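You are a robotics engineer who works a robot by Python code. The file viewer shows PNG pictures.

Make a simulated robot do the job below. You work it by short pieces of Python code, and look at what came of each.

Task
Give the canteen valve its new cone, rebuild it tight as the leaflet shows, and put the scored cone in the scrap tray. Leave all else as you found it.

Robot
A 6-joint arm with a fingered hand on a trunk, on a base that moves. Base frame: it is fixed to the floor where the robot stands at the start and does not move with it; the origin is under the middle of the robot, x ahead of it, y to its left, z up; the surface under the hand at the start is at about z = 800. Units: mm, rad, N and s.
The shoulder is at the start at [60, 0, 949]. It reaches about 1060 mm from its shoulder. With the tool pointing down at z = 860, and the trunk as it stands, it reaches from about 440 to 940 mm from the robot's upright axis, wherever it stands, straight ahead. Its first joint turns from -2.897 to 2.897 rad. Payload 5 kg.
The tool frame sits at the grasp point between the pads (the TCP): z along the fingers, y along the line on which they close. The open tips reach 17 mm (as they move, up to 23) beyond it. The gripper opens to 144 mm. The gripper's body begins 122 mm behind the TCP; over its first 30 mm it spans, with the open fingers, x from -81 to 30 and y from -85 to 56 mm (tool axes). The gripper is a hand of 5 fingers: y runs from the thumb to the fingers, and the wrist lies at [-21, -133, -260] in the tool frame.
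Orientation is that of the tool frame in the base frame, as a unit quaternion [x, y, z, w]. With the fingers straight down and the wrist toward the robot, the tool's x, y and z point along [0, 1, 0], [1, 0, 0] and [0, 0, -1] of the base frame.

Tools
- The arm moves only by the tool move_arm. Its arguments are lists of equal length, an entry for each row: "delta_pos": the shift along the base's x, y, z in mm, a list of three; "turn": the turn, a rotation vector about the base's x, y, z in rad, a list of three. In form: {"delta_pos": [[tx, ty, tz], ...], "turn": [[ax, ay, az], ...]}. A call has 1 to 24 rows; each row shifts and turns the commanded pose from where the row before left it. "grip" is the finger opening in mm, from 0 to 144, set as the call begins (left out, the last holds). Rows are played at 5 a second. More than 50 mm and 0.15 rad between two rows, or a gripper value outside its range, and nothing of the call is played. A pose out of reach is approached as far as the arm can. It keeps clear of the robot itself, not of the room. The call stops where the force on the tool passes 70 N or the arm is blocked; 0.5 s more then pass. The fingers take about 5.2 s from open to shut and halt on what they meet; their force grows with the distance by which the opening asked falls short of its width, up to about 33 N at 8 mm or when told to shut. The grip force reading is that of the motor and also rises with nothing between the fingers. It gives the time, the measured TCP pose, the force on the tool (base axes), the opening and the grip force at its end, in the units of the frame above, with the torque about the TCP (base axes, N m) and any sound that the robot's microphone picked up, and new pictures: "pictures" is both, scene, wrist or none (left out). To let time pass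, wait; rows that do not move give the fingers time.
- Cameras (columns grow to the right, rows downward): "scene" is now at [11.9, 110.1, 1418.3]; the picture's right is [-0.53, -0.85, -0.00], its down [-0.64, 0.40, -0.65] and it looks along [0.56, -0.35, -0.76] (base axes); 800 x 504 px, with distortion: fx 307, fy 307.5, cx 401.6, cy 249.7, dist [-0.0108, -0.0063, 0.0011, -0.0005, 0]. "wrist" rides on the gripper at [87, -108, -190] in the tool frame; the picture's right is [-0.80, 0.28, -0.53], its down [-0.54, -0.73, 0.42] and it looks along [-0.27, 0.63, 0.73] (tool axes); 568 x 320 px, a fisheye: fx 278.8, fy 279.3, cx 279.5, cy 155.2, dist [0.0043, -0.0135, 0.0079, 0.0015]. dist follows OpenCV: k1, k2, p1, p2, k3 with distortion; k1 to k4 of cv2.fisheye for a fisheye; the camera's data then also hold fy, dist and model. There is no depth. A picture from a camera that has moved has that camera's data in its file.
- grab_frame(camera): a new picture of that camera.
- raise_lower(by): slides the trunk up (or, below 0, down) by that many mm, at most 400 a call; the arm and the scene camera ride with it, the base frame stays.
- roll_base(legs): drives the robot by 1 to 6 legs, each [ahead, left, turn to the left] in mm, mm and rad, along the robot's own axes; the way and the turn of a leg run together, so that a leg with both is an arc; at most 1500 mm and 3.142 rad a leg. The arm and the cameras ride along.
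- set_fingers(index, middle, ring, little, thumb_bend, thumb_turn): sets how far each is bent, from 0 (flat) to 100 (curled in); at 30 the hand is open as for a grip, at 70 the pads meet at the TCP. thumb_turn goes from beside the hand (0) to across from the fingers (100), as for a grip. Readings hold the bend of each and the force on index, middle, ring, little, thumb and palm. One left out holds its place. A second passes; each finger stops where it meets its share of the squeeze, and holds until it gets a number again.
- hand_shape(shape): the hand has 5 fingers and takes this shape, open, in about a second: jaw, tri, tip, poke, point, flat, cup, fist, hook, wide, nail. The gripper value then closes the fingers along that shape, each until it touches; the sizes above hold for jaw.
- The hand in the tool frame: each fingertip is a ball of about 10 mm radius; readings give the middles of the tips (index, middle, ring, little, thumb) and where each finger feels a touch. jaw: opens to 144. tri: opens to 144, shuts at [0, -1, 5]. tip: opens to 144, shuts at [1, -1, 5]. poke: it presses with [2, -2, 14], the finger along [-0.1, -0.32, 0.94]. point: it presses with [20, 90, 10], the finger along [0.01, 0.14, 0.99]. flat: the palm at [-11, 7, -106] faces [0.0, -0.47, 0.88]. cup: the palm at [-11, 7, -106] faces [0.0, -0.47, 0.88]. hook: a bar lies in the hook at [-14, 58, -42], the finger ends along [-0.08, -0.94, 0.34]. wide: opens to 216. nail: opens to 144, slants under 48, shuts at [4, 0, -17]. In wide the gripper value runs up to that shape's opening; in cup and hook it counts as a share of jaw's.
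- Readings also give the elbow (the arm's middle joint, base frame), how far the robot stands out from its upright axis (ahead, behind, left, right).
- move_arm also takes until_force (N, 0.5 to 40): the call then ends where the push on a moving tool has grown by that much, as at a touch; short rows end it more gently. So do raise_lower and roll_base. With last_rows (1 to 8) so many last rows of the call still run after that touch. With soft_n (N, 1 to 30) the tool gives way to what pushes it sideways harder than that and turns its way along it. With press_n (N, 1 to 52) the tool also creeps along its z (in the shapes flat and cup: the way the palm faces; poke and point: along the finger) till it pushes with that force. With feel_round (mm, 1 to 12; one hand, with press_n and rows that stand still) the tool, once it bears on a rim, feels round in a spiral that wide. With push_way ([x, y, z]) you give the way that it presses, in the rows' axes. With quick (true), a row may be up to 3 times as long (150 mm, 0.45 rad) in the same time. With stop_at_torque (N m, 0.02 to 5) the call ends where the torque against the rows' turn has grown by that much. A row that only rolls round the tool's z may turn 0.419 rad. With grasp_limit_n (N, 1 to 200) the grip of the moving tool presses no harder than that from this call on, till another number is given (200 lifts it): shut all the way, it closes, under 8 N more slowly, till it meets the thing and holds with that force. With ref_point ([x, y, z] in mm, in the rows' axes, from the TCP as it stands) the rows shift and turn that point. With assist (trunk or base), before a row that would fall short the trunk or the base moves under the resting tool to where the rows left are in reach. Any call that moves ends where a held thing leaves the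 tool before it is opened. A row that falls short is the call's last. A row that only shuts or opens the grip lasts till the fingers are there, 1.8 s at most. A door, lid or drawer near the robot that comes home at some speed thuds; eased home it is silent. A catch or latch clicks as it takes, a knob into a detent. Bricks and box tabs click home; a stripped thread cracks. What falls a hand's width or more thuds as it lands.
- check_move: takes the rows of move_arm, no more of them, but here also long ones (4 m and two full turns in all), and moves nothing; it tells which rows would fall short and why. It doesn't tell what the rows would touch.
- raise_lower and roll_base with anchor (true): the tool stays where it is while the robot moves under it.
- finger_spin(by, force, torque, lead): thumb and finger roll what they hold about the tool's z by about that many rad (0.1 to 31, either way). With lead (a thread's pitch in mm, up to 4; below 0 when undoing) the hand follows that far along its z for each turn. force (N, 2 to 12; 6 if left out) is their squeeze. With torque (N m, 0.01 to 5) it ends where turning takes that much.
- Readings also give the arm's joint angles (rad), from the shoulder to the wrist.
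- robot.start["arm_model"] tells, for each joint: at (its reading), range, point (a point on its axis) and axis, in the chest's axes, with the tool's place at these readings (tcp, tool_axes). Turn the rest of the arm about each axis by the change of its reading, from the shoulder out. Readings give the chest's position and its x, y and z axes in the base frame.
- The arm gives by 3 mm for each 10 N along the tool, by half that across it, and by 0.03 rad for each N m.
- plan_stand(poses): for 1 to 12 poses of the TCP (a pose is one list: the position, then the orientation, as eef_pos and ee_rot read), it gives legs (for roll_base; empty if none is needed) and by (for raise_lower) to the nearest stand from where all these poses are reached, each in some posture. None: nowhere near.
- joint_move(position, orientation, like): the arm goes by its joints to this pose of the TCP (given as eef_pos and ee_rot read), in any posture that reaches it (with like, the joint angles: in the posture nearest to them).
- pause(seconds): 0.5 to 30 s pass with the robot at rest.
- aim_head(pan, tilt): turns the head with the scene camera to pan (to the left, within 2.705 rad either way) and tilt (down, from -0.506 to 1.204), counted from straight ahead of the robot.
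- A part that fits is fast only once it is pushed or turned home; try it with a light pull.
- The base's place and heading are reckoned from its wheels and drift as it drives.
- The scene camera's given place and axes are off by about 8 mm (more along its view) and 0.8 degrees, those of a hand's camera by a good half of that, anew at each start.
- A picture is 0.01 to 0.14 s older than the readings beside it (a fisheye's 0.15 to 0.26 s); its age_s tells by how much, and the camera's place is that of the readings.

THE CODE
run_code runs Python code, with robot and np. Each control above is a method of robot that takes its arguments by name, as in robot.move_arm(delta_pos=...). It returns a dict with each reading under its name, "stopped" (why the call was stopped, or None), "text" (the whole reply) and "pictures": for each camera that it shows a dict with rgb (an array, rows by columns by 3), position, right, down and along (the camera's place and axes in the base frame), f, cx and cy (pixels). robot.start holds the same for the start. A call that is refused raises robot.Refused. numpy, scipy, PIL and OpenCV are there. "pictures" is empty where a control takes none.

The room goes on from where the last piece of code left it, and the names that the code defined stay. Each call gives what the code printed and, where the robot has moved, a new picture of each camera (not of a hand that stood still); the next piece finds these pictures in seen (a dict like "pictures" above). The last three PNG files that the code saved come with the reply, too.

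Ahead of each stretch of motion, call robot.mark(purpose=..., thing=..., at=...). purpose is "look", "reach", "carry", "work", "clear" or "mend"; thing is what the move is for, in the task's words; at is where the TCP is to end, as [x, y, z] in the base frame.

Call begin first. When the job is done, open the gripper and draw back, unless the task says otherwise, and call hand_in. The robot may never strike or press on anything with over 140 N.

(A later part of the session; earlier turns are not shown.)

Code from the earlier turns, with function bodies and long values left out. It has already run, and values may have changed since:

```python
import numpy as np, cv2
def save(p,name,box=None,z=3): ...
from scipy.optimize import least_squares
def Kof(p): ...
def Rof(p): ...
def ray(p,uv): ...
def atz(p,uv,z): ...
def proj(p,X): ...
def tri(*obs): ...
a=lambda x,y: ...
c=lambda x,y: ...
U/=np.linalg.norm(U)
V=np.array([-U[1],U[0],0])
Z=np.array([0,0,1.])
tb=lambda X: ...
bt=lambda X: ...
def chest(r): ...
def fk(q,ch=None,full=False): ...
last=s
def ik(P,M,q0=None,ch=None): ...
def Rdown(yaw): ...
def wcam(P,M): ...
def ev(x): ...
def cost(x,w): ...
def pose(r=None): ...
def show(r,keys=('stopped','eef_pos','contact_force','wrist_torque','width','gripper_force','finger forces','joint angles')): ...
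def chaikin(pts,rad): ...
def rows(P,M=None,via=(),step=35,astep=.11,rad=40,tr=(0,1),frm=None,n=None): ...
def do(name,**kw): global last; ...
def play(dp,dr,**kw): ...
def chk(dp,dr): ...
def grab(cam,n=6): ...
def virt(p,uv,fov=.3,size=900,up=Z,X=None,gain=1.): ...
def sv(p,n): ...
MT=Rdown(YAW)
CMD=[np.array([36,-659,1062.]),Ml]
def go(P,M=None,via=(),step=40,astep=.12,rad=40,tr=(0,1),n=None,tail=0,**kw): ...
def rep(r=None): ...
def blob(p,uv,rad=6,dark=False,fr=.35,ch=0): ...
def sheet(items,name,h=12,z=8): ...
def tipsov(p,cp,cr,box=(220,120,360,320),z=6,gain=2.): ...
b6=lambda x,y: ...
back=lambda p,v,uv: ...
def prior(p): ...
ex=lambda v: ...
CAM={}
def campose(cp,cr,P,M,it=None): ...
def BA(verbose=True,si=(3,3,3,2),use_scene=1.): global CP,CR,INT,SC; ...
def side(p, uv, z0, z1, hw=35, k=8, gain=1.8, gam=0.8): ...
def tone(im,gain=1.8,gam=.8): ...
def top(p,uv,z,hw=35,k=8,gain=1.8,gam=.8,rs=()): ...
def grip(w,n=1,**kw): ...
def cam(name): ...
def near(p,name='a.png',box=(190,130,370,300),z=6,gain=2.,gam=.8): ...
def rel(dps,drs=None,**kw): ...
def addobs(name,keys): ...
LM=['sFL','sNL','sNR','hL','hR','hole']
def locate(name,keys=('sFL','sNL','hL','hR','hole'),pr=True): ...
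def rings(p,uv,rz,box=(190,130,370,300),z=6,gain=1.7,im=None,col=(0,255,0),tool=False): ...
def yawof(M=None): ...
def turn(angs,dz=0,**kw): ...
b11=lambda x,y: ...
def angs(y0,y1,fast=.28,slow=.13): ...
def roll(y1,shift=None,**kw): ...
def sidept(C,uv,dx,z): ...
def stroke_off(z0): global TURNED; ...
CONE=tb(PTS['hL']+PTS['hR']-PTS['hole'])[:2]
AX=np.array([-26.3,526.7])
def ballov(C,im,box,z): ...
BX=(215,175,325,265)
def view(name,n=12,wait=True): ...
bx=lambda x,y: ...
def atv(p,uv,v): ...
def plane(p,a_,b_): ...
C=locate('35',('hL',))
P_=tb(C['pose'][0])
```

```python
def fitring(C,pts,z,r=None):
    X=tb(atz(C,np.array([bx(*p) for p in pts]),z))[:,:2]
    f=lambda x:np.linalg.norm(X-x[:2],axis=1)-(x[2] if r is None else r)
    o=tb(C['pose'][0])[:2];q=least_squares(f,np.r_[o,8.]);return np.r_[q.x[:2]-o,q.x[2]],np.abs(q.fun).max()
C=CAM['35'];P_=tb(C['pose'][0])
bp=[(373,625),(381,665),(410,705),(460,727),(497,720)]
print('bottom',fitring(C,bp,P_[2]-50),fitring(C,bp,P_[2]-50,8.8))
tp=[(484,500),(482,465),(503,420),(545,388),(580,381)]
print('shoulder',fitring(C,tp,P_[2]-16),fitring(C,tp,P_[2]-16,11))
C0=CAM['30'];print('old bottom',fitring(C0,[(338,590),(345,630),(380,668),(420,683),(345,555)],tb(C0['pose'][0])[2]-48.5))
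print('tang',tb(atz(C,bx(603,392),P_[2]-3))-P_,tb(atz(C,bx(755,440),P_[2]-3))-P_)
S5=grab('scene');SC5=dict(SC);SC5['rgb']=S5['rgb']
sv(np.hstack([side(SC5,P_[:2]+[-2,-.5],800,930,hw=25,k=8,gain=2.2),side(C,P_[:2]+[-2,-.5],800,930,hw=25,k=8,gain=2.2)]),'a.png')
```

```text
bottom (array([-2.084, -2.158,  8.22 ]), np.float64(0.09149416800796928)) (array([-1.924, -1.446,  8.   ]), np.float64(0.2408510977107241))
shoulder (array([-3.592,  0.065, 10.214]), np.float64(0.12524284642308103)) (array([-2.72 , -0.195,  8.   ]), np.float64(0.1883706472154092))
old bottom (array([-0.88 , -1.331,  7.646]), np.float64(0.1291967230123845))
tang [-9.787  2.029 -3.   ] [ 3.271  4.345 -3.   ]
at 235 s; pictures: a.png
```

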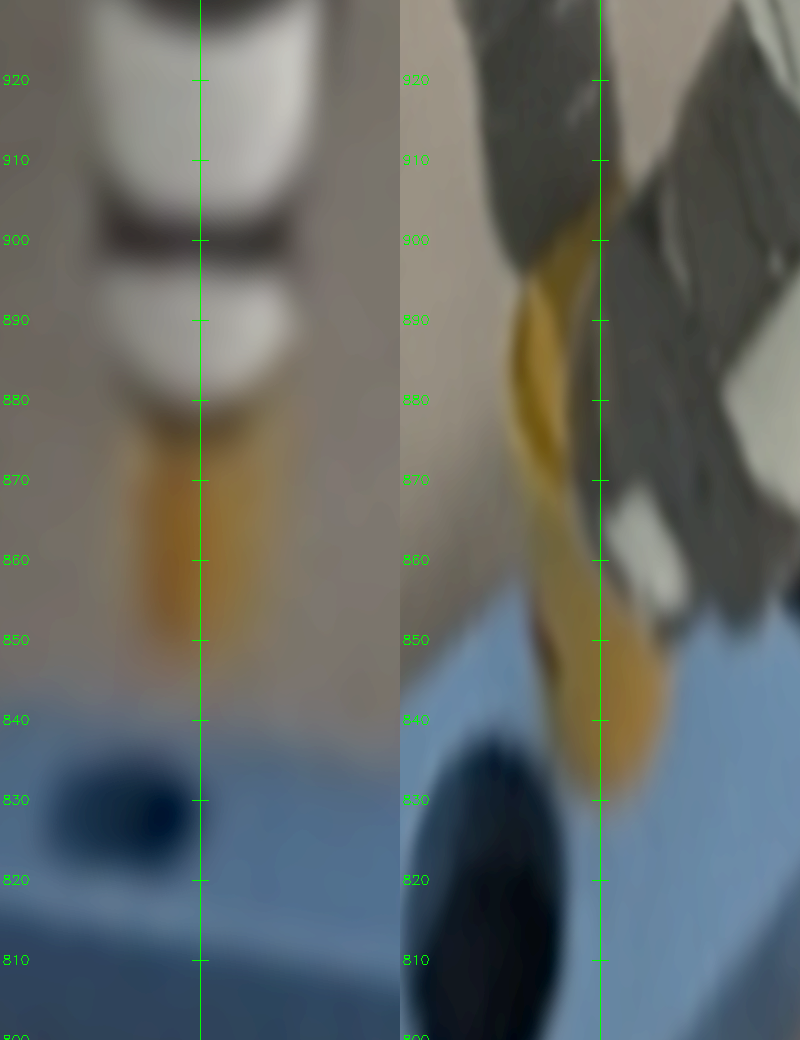

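```python
Rc=ex(-.19*Z)@ex(.045*U+.015*V)
off=tb(Rc@bt([-2.6,-.8,-28]));print(off)
Mc=Rc@CMD[1]
G=bt([AX[0]-off[0],AX[1]-off[1]+.2,916]);chk(*rows(G+[0,0,-42],Mc,frm=tuple(CMD),via=[bt([-150,660,935]),bt([-30,560,935]),G]))
robot.mark(purpose='carry',thing='new cone',at=(G+[0,0,-41]).tolist())
r=go(G,Mc,via=[bt([-130,640,935]),G+[0,0,14]],step=28,rad=60,tr=(.2,.85))
view('36');rep();C=locate('36',('sFL','sNL','sNR','hR','hole'))
zb=tb(C['pose'][0])[2]-50
im=rings(C,AX,[(11.3,858)],box=BX,z=11,gain=1.7);sv(rings(C,AX,[(8.3,zb),(11,zb+34)],box=BX,z=11,im=im,col=(255,0,255)),'a.png')
```

```text
[ -2.879   1.022 -27.966]
every row is in reach
fingertips at the last pose, as now bent (base frame): [[468.0, -263.0, 869.0], [437.0, -272.0, 953.0], [418.0, -287.0, 959.0], [404.0, -299.0, 963.0], [450.0, -248.0, 870.0]]
stop: None | t 237.7 cmd [-23.4 525.9 916. ] meas [-22.2 527.2 913.6] fk [-23.  525.6 914.3] rot [ 0.059  0.155 -0.185] 
   F [ 1.   0.3 -1.4] T [-0.01  0.05 -0.02] w 4.1 gf 10.0 [8.1, 0.1, 0.0, 0.1, 8.4, 0.0] chest [0.5, -0.0, 949.3]
    touch [[1.1, 4.0, 5.3], None, None, None, [2.7, -5.4, 4.8]]
stop: None | t 238.2 cmd [-23.4 525.9 916. ] meas [-22.2 527.2 913.8] fk [-22.7 525.9 915. ] rot [ 0.058  0.154 -0.186] 
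   F [-0.7  0.2 -1.1] T [ 0.01 -0.01  0.04] w 4.1 gf 10.3 [8.0, 0.1, 0.0, 0.0, 8.4, 0.1] chest [0.4, -0.0, 949.3]
    mean force [0.31, -0.21, -0.82]
    touch [[0.4, 3.2, 4.8], None, None, None, [1.6, -4.8, 5.1]]
36 TCP by picture [-22.  526.1 914.1] [ 0.059  0.153 -0.185] res [0.27 0.18 0.16 0.08 0.09]
at 238 s; pictures: scene, wrist, a.png
```

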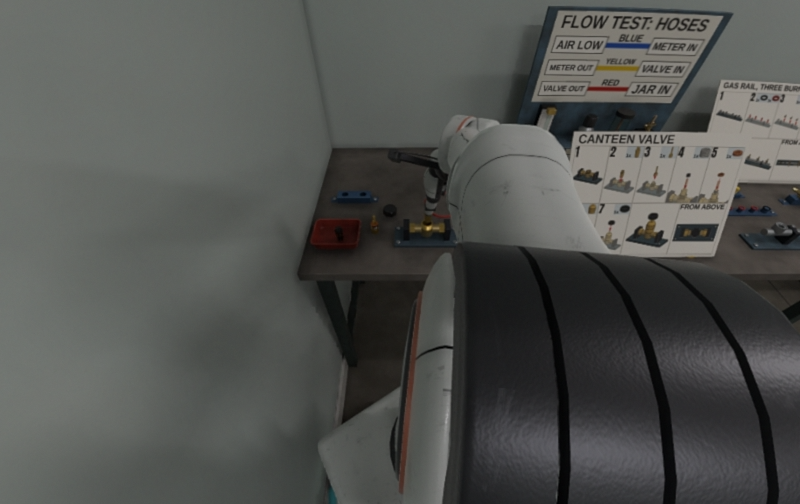

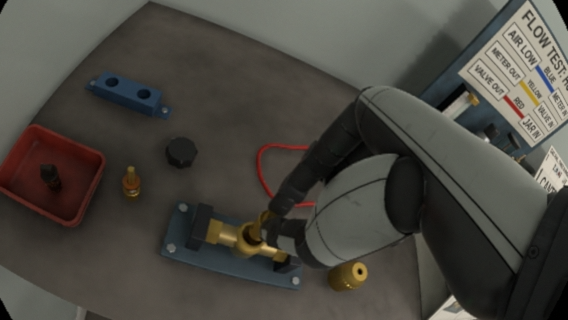

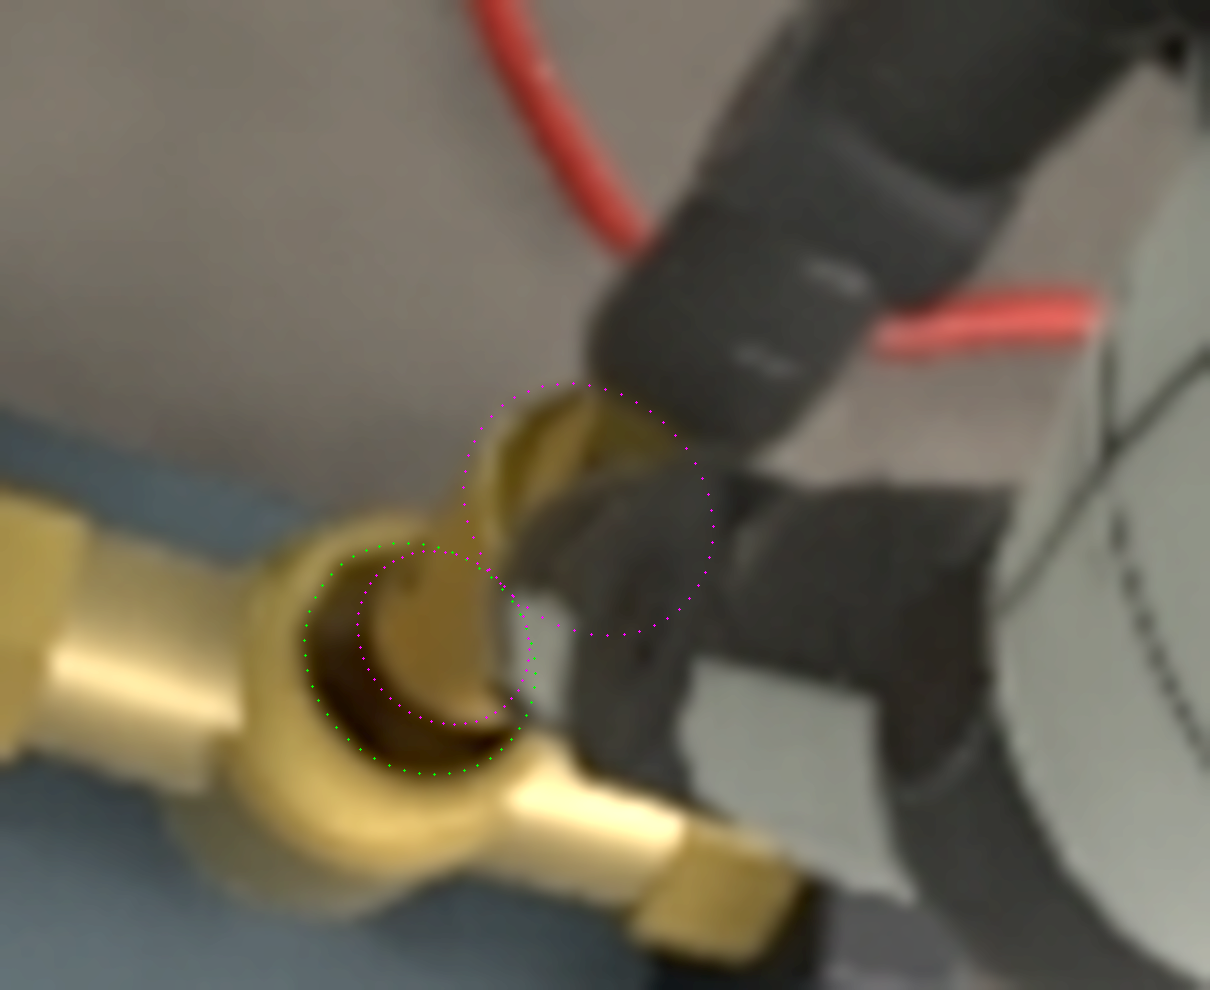

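```python
r=rel([[-.6,0,-2],[-.5,0,-3]]+[[0,0,-4]]*7+[[0,0,-2]]*7,until_force=3.5)
view('37');rep();C=locate('37',('sFL','sNL','sNR','hR','hole'))
sv(rings(C,AX,[(11.3,858)],box=BX,z=11,gain=1.7),'a.png')
```

```text
stop: stopped in row 16: the force on the tool changed by as much as was asked; the commanded pose now lies on the row's line, as far along as the tool got | t 242.0 cmd [-23.5 527.3 874.5] meas [-23.5 527.3 874.5] fk [-23.5 525.  874.8] rot [ 0.062  0.156 -0.185] 
   F [ 0.7  2.9 -0.1] T [ 0.04 -0.01  0.01] w 3.8 gf 9.9 [10.3, 0.0, 0.0, 0.0, 7.3, 0.0] chest [0.5, -0.1, 949.2]
    touch [[0.8, 4.4, 6.8], None, None, None, [1.7, -5.5, 5.9]]
    stopped in row 16 the force on the tool changed by as much as was asked; the commanded pose now lies on the row's line, as far along as the tool got
   tips [[2.1, 9.6, 5.5], [-12.3, -3.3, -83.0], [0.8, -12.9, 3.7]]
stop: None | t 242.5 cmd [-23.5 527.3 874.5] meas [-23.5 527.3 874.5] fk [-23.5 525.  874.8] rot [ 0.062  0.156 -0.185] 
   F [ 0.6  2.5 -0.4] T [ 0.05 -0.04 -0.01] w 3.8 gf 10.4 [10.3, 0.0, 0.0, 0.0, 7.4, 0.0] chest [0.5, -0.1, 949.3]
    mean force [1.67, -2.04, -0.32]
    touch [[1.1, 4.4, 6.6], None, None, None, [1.8, -4.8, 5.1]]
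37 TCP by picture [-22.8 525.3 873.7] [ 0.06   0.154 -0.185] res [0.36 0.2  0.05 0.13 0.11]
at 242 s; pictures: scene, wrist, a.png
```

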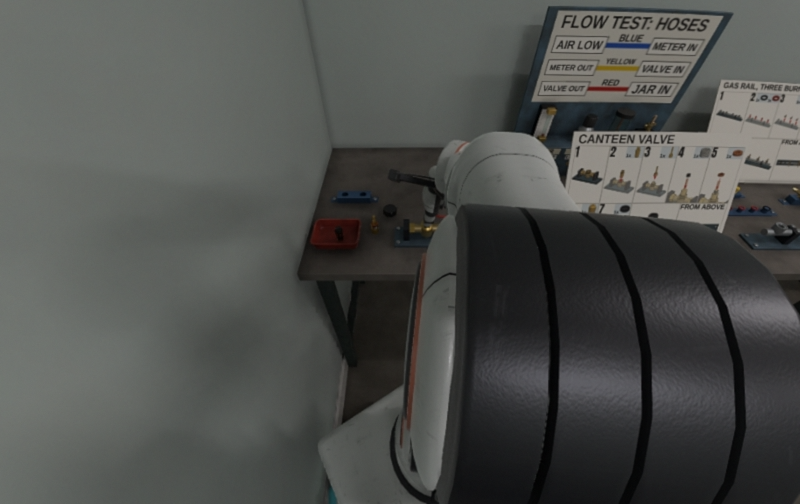

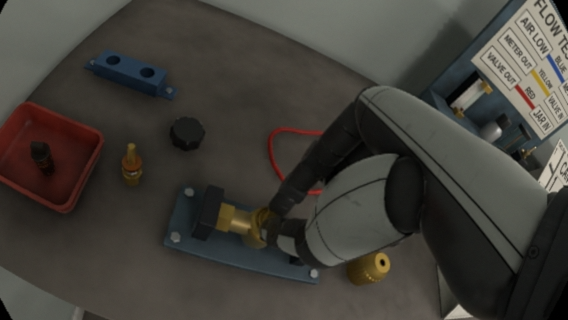

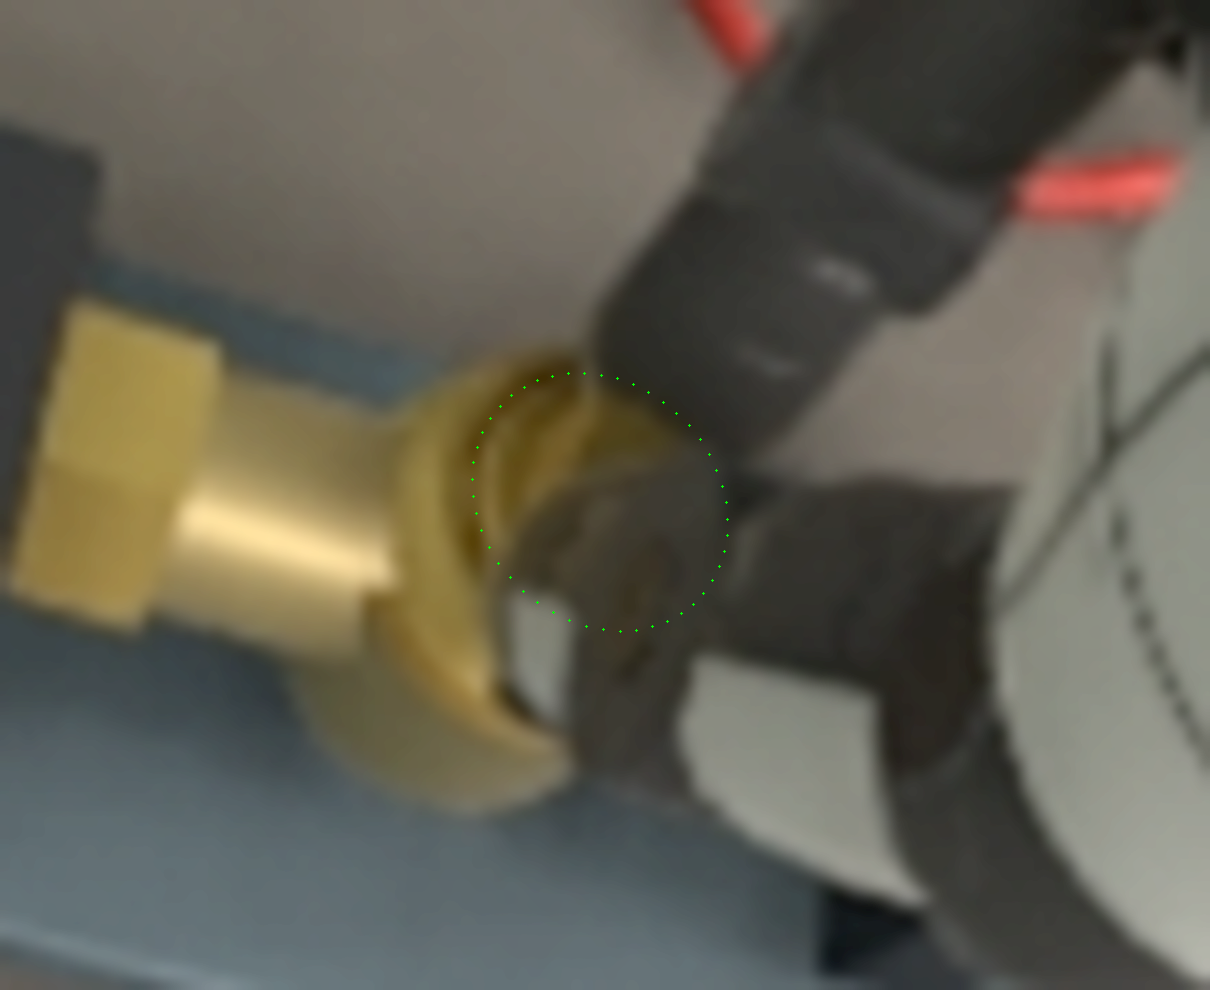

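```python
CMD[0]=bt([-24.5,525.9,874.8])
robot.mark(purpose='work',thing='new cone',at=bt([-24.5,526.6,872.5]).tolist())
r=rel([[0,.4,-.8],[0,.3,-.8],[0,0,-.8],[0,0,0],[0,0,0]])
robot.mark(purpose='clear',thing='new cone',at=bt([-24.5,526.6,900]).tolist())
r=rel([[0,0,.7],[0,0,.7],[0,0,.5]]+[[0,0,.3]]*4,grip=24)
view('38');rep();C=locate('38',('sFL','sNL','sNR','hR','hole'))
sv(np.hstack([top(CAM[v],AX,871,hw=20,k=18,gain=2.2) for v in('28','38')]),'a.png')
sv(rings(C,AX,[(11.3,858)],box=BX,z=11,gain=1.7),'b.png')
```

```text
stop: None | t 243.5 cmd [-24.5 526.6 872.4] meas [-22.8 525.9 873.6] fk [-23.3 526.3 874.3] rot [ 0.062  0.153 -0.184] 
   F [-0.7  0.   5.4] T [ 0.07 -0.03 -0.03] w 6.0 gf 9.6 [15.5, 0.0, 0.0, 0.0, 8.1, 0.1] chest [0.3, 0.1, 949.3]
    mean force [1.03, 0.09, 4.39]
    touch [[-0.8, 4.9, 8.8], None, None, None, [1.6, -5.2, 4.0]]
   tips [[1.9, 8.6, 4.7], [-12.3, -3.3, -83.0], [1.2, -14.0, 4.7]]
stop: None | t 246.3 cmd [-24.5 526.6 875.5] meas [-22.9 525.9 874.7] fk [-24.  526.  875.2] rot [ 0.062  0.153 -0.184] 
   F [ 0.1 -1.   0.6] T [ 0.01 -0.   -0.01] w 24.9 gf 0.0 [0.0, 0.0, 0.1, 0.1, 0.1, 0.0] chest [0.4, -0.0, 949.3]
   tips [[0.9, 23.1, 5.9], [-11.7, -6.3, -67.1], [-0.6, -23.5, 4.1]]
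stop: None | t 246.8 cmd [-24.5 526.6 875.5] meas [-22.8 525.8 874.7] fk [-24.3 526.  875.3] rot [ 0.062  0.153 -0.184] 
   F [-0.5 -0.5 -0.4] T [-0.01  0.01 -0.02] w 24.9 gf 0.1 [0.1, 0.0, 0.0, 0.0, 0.1, 0.0] chest [0.4, -0.0, 949.3]
    mean force [-0.24, 0.08, 0.36]
38 TCP by picture [-22.8 525.6 875.5] [ 0.061  0.151 -0.186] res [0.2  0.53 1.77 0.16 0.07]
at 247 s; pictures: scene, wrist, a.png, b.png
```

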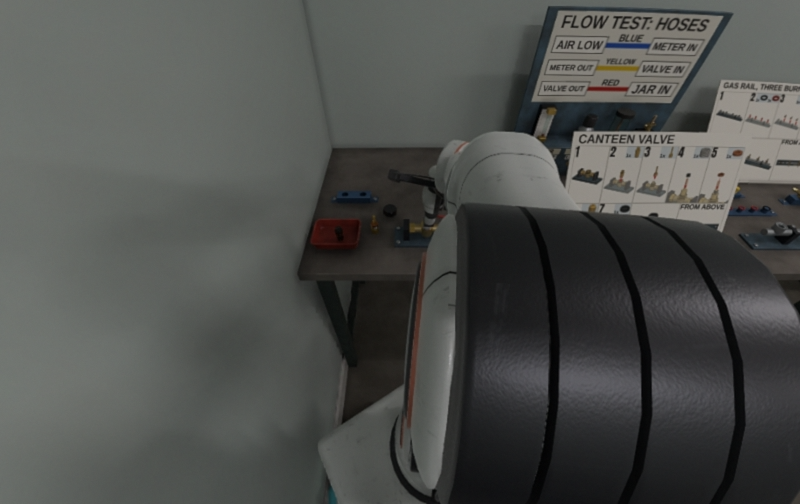

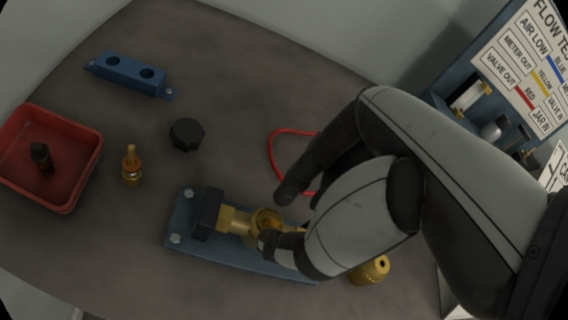

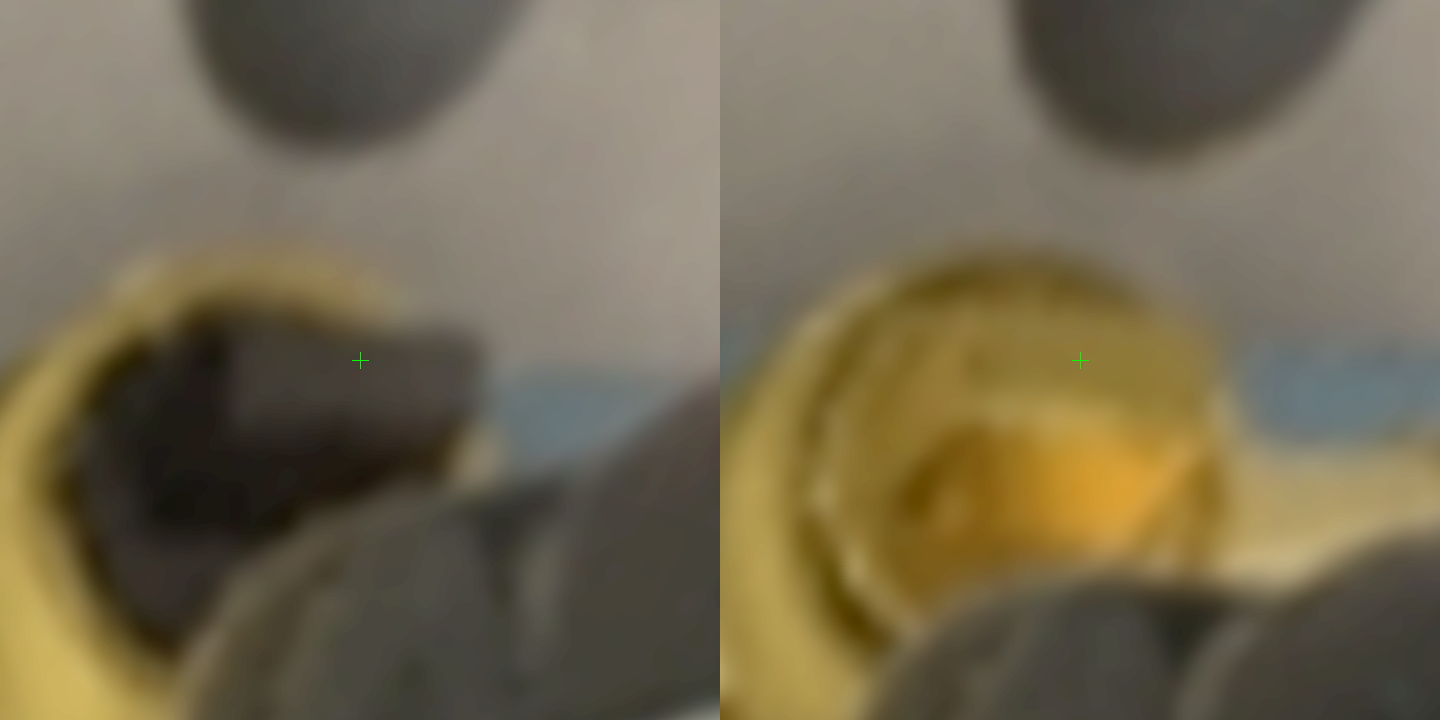

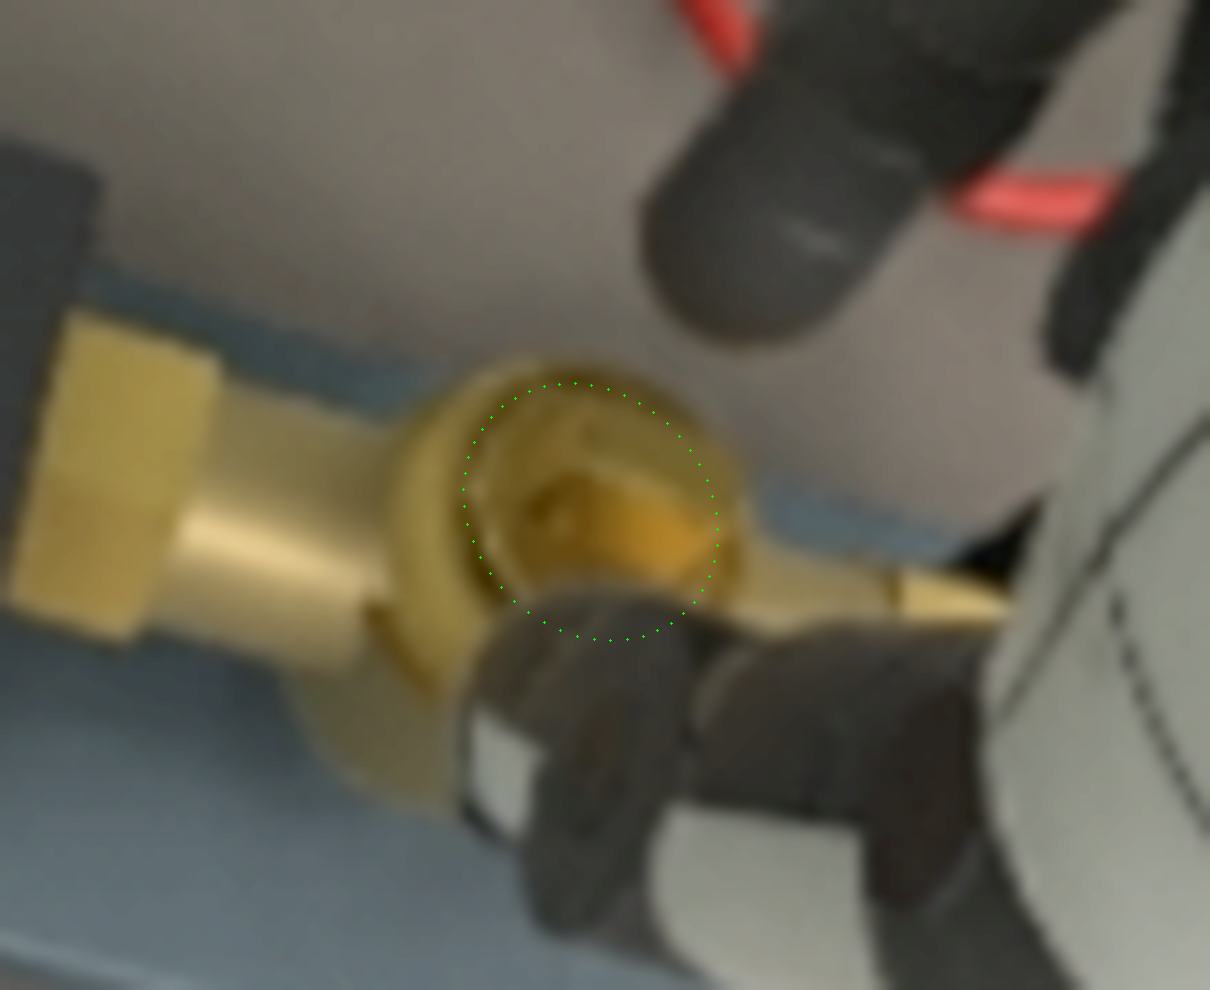

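```python
G=bt([-164.6,553.0,854]);
robot.mark(purpose='reach',thing='valve spindle',at=G.tolist())
r=go(G,MT,via=[bt([-24.5,526.6,903]),bt([-164.6,553,900])],step=22,rad=22,tr=(.12,.75))
view('39');rep();print(last['fingertips']);C=locate('39',('sNL','hL','hR','hole'))
sv(ballov(C,rings(C,[-165.5,552.6],[(4,858.3),(10,831.5),(10.3,816),(10.2,800)],box=BX,z=11),BX,11),'a.png')
sv(np.hstack([side(CAM[v],AX,815,890,hw=20,k=12,gain=2.) for v in('27','39')]),'b.png')
sv(np.hstack([top(CAM[v],AX,871,hw=20,k=18,gain=2.) for v in('27','39')]),'c.png')
```

```text
stop: None | t 250.1 cmd [-164.6  553.   854. ] meas [-165.   552.4  852.2] fk [-164.7  551.7  854.2] rot [-0.    -0.004  0.008] 
   F [ 0.5  0.2 -1.3] T [ 0.03 -0.04  0.01] w 24.8 gf 0.0 [0.0, 0.0, 0.1, 0.0, 0.1, 0.0] chest [0.8, 0.2, 949.3]
stop: None | t 250.7 cmd [-164.6  553.   854. ] meas [-165.1  552.3  852.1] fk [-164.8  551.8  854.2] rot [-0.    -0.004  0.008] 
   F [-0.1  0.1 -0.4] T [-0.03 -0.03  0.  ] w 24.8 gf 0.0 [0.0, 0.0, 0.0, 0.1, 0.0, 0.0] chest [0.8, 0.2, 949.3]
    mean force [-0.14, -0.28, 0.0]
[[0.9, 23.1, 5.9], [-11.7, -6.3, -67.1], [-34.5, -10.3, -79.0], [-53.1, -11.9, -88.1], [-0.6, -23.5, 4.1]]
39 TCP by picture [-163.7  552.1  852.3] [-0.001 -0.006  0.008] res [0.12 0.07 0.35 0.2 ]
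at 251 s; pictures: scene, wrist, a.png, b.png, c.png
```

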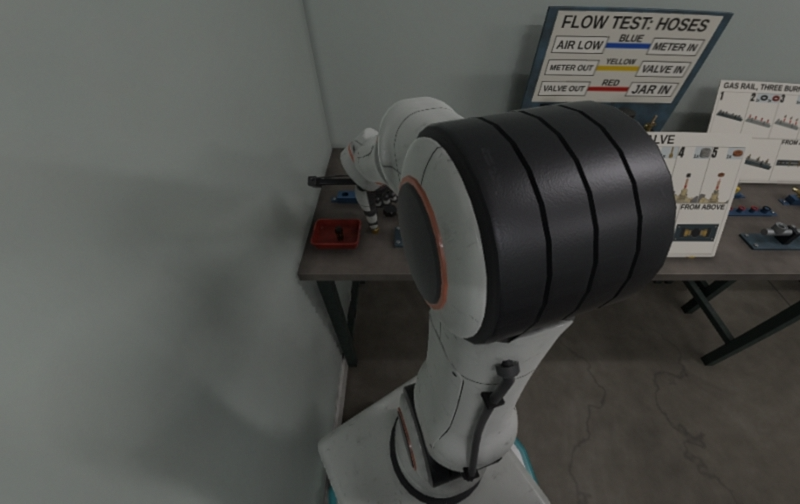

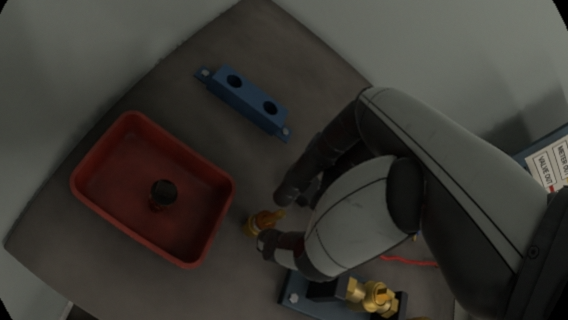

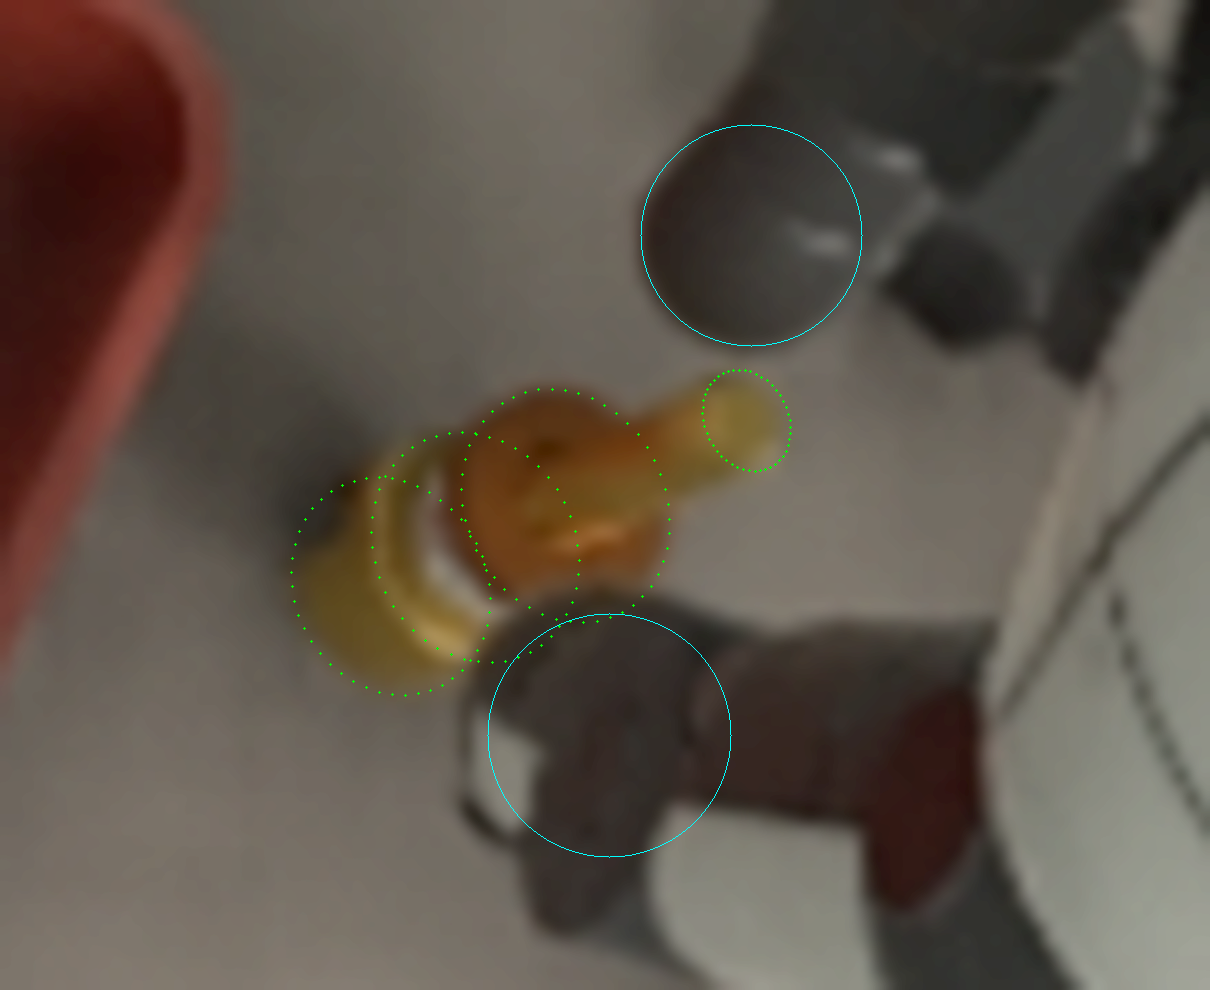

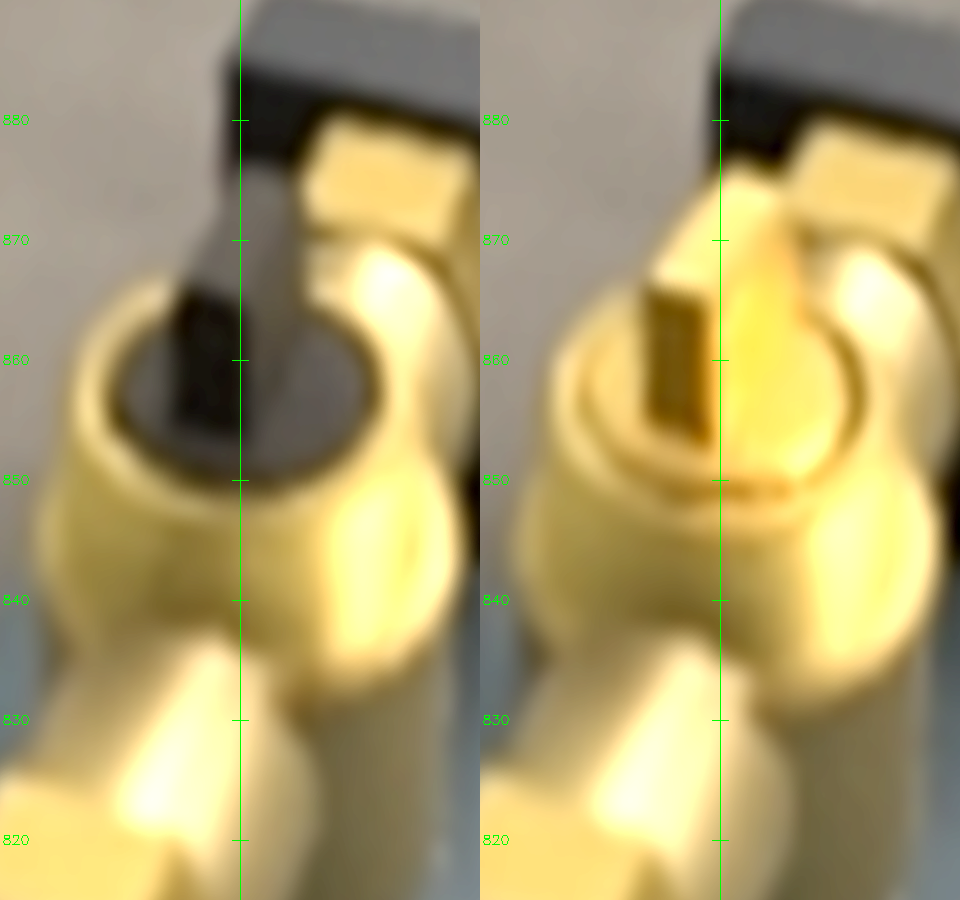

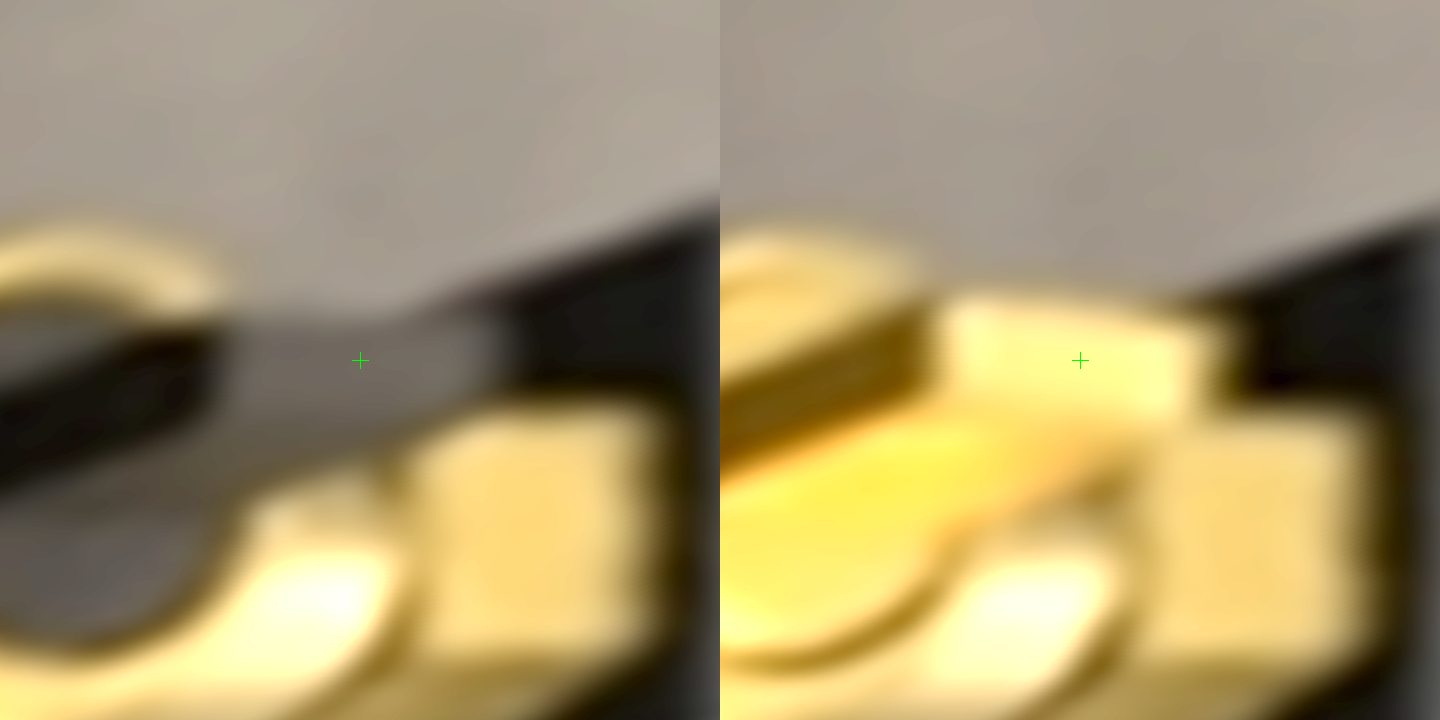

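```python
r=rel([[-.6,.5,0],[-.5,.4,0]])
r=grip(0,grasp_limit_n=8)
view('40');rep();C=locate('40',('sNL','hL','hR','hole'))
sv(np.hstack([near(CAM[v],None,(230,195,295,250),13,2.) for v in('24','40')]),'a.png')
```

```text
stop: None | t 251.2 cmd [-165.7  553.9  854. ] meas [-164.7  553.   853.9] fk [-165.   552.6  853.8] rot [-0.001 -0.006  0.009] 
   F [ 0.2 -0.3 -0.2] T [ 0.    0.04 -0.06] w 24.8 gf 0.0 [0.1, 0.0, 0.1, 0.0, 0.0, 0.0] chest [0.8, 0.2, 949.3]
   tips [[0.9, 23.1, 5.9], [-11.7, -6.3, -67.1], [-0.6, -23.5, 4.1]]
stop: None | t 252.9 cmd [-165.7  553.9  854. ] meas [-164.6  552.9  853.6] fk [-165.1  553.1  854.1] rot [-0.    -0.004  0.005] 
   F [-0.3 -0.1  1. ] T [0.02 0.01 0.02] w 3.0 gf 7.7 [6.8, 0.1, 0.0, 0.1, 6.9, 0.0] chest [0.8, 0.2, 949.2]
    mean force [0.19, -0.07, -0.01]
    touch [[1.4, 2.1, 5.9], None, None, None, [0.2, -5.9, 4.0]]
   tips [[2.5, 10.4, 6.0], [-12.1, -5.9, -75.9], [-0.3, -14.7, 3.9]]
stop: None | t 253.4 cmd [-165.7  553.9  854. ] meas [-164.6  553.   853.7] fk [-165.1  553.1  854.1] rot [-0.    -0.004  0.005] 
   F [-1.2  0.2 -0.1] T [ 0.01 -0.    0.02] w 3.5 gf 7.9 [7.9, 0.0, 0.0, 0.0, 7.9, 0.1] chest [0.8, 0.2, 949.3]
    mean force [-0.09, 0.26, -0.25]
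    touch [[1.8, 1.6, 6.3], None, None, None, [1.0, -6.3, 4.6]]
40 TCP by picture [-164.3  553.3  852.9] [-0.001 -0.008  0.008] res [0.12 0.43 0.04 0.22]
at 253 s; pictures: scene, wrist, a.png
```

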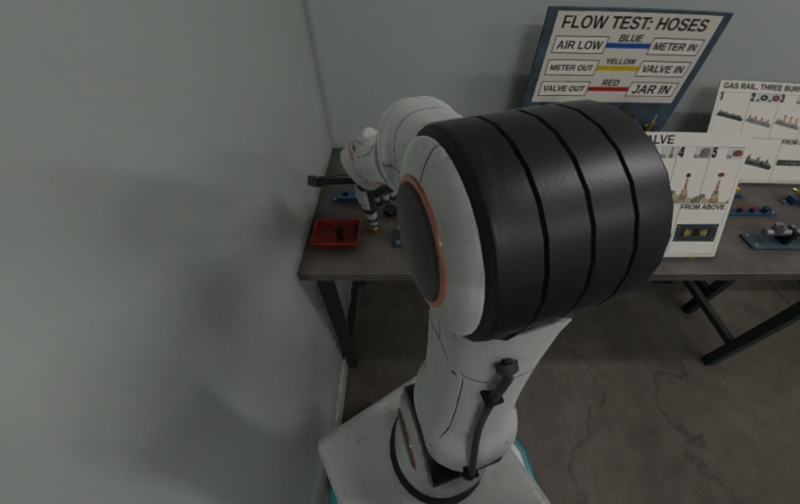

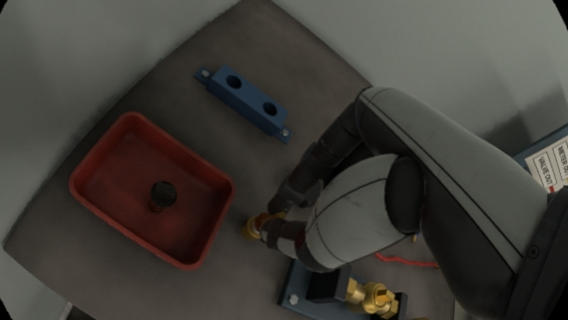

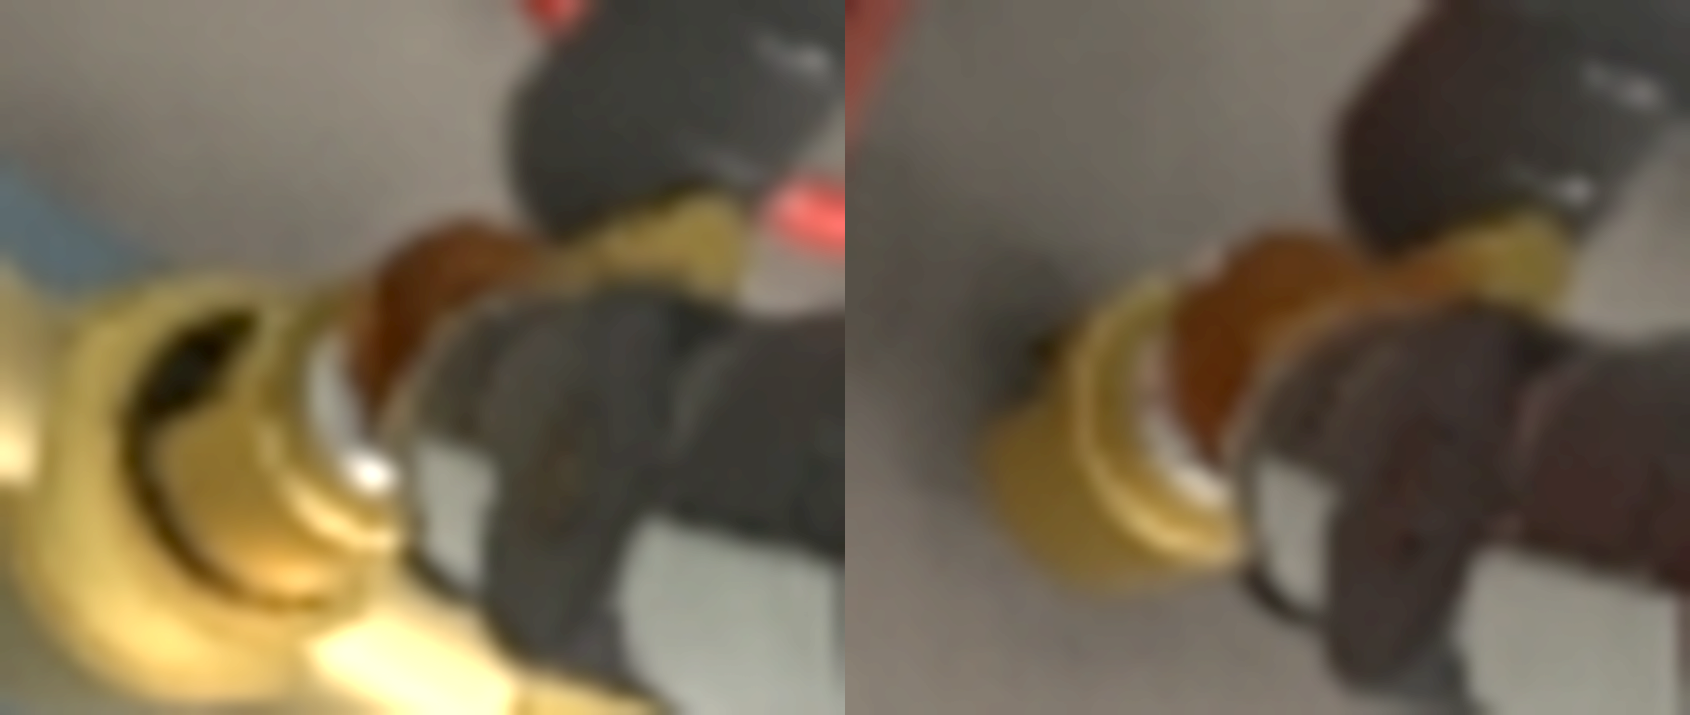

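```python
Ms=ex(-.075*Z)@ex(-.025*U)@MT
G=bt([-24.6,528.6,930.5])
robot.mark(purpose='carry',thing='valve spindle',at=bt([-24.6,528.6,912]).tolist())
r=go(G,Ms,via=[bt([-165.7,553.9,945]),G+[0,0,14]],step=22,rad=35,tr=(.2,.9))
view('41');rep();C=locate('41',LM)
zb=tb(C['pose'][0])[2]-53
B2=(225,195,300,255)
im=rings(C,AX,[(11.3,858)],box=B2,z=16,gain=1.7);sv(rings(C,AX,[(10,zb),(10.3,zb+16),(4,zb+58.5)],box=B2,z=16,im=im,col=(255,0,255)),'a.png')
sv(np.hstack([near(CAM[v],None,(230,195,295,250),13,2.) for v in('25','41')]),'b.png')
S6=grab('scene');SC6=dict(SC);SC6['rgb']=S6['rgb'];sv(side(SC6,AX,810,940,hw=30,k=7,gain=2),'c.png')
```

```text
stop: None | t 256.6 cmd [-24.6 528.6 930.5] meas [-22.7 528.2 929.3] fk [-23.4 527.8 929.9] rot [-0.025 -0.004 -0.072] 
   F [ 0.8 -0.8 -0.7] T [ 0.02  0.01 -0.01] w 3.5 gf 7.9 [8.0, 0.1, 0.1, 0.1, 7.7, 0.0] chest [0.5, -0.0, 949.3]
    touch [[2.0, 1.8, 6.1], None, None, None, [0.6, -6.2, 3.9]]
stop: None | t 257.1 cmd [-24.6 528.6 930.5] meas [-22.7 528.1 929.6] fk [-23.9 527.9 929.9] rot [-0.025 -0.004 -0.072] 
   F [-0.3 -0.3 -0.3] T [-0.03  0.01 -0.02] w 3.5 gf 8.0 [7.9, 0.1, 0.1, 0.1, 7.9, 0.1] chest [0.5, -0.0, 949.3]
    mean force [0.28, 0.2, -0.72]
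    touch [[1.0, 1.8, 6.1], None, None, None, [0.8, -6.2, 4.3]]
41 TCP by picture [-22.9 527.9 929.1] [-0.025 -0.006 -0.073] res [0.13 0.09 0.13 0.05 0.26 0.05]
at 257 s; pictures: scene, wrist, a.png, b.png, c.png
```

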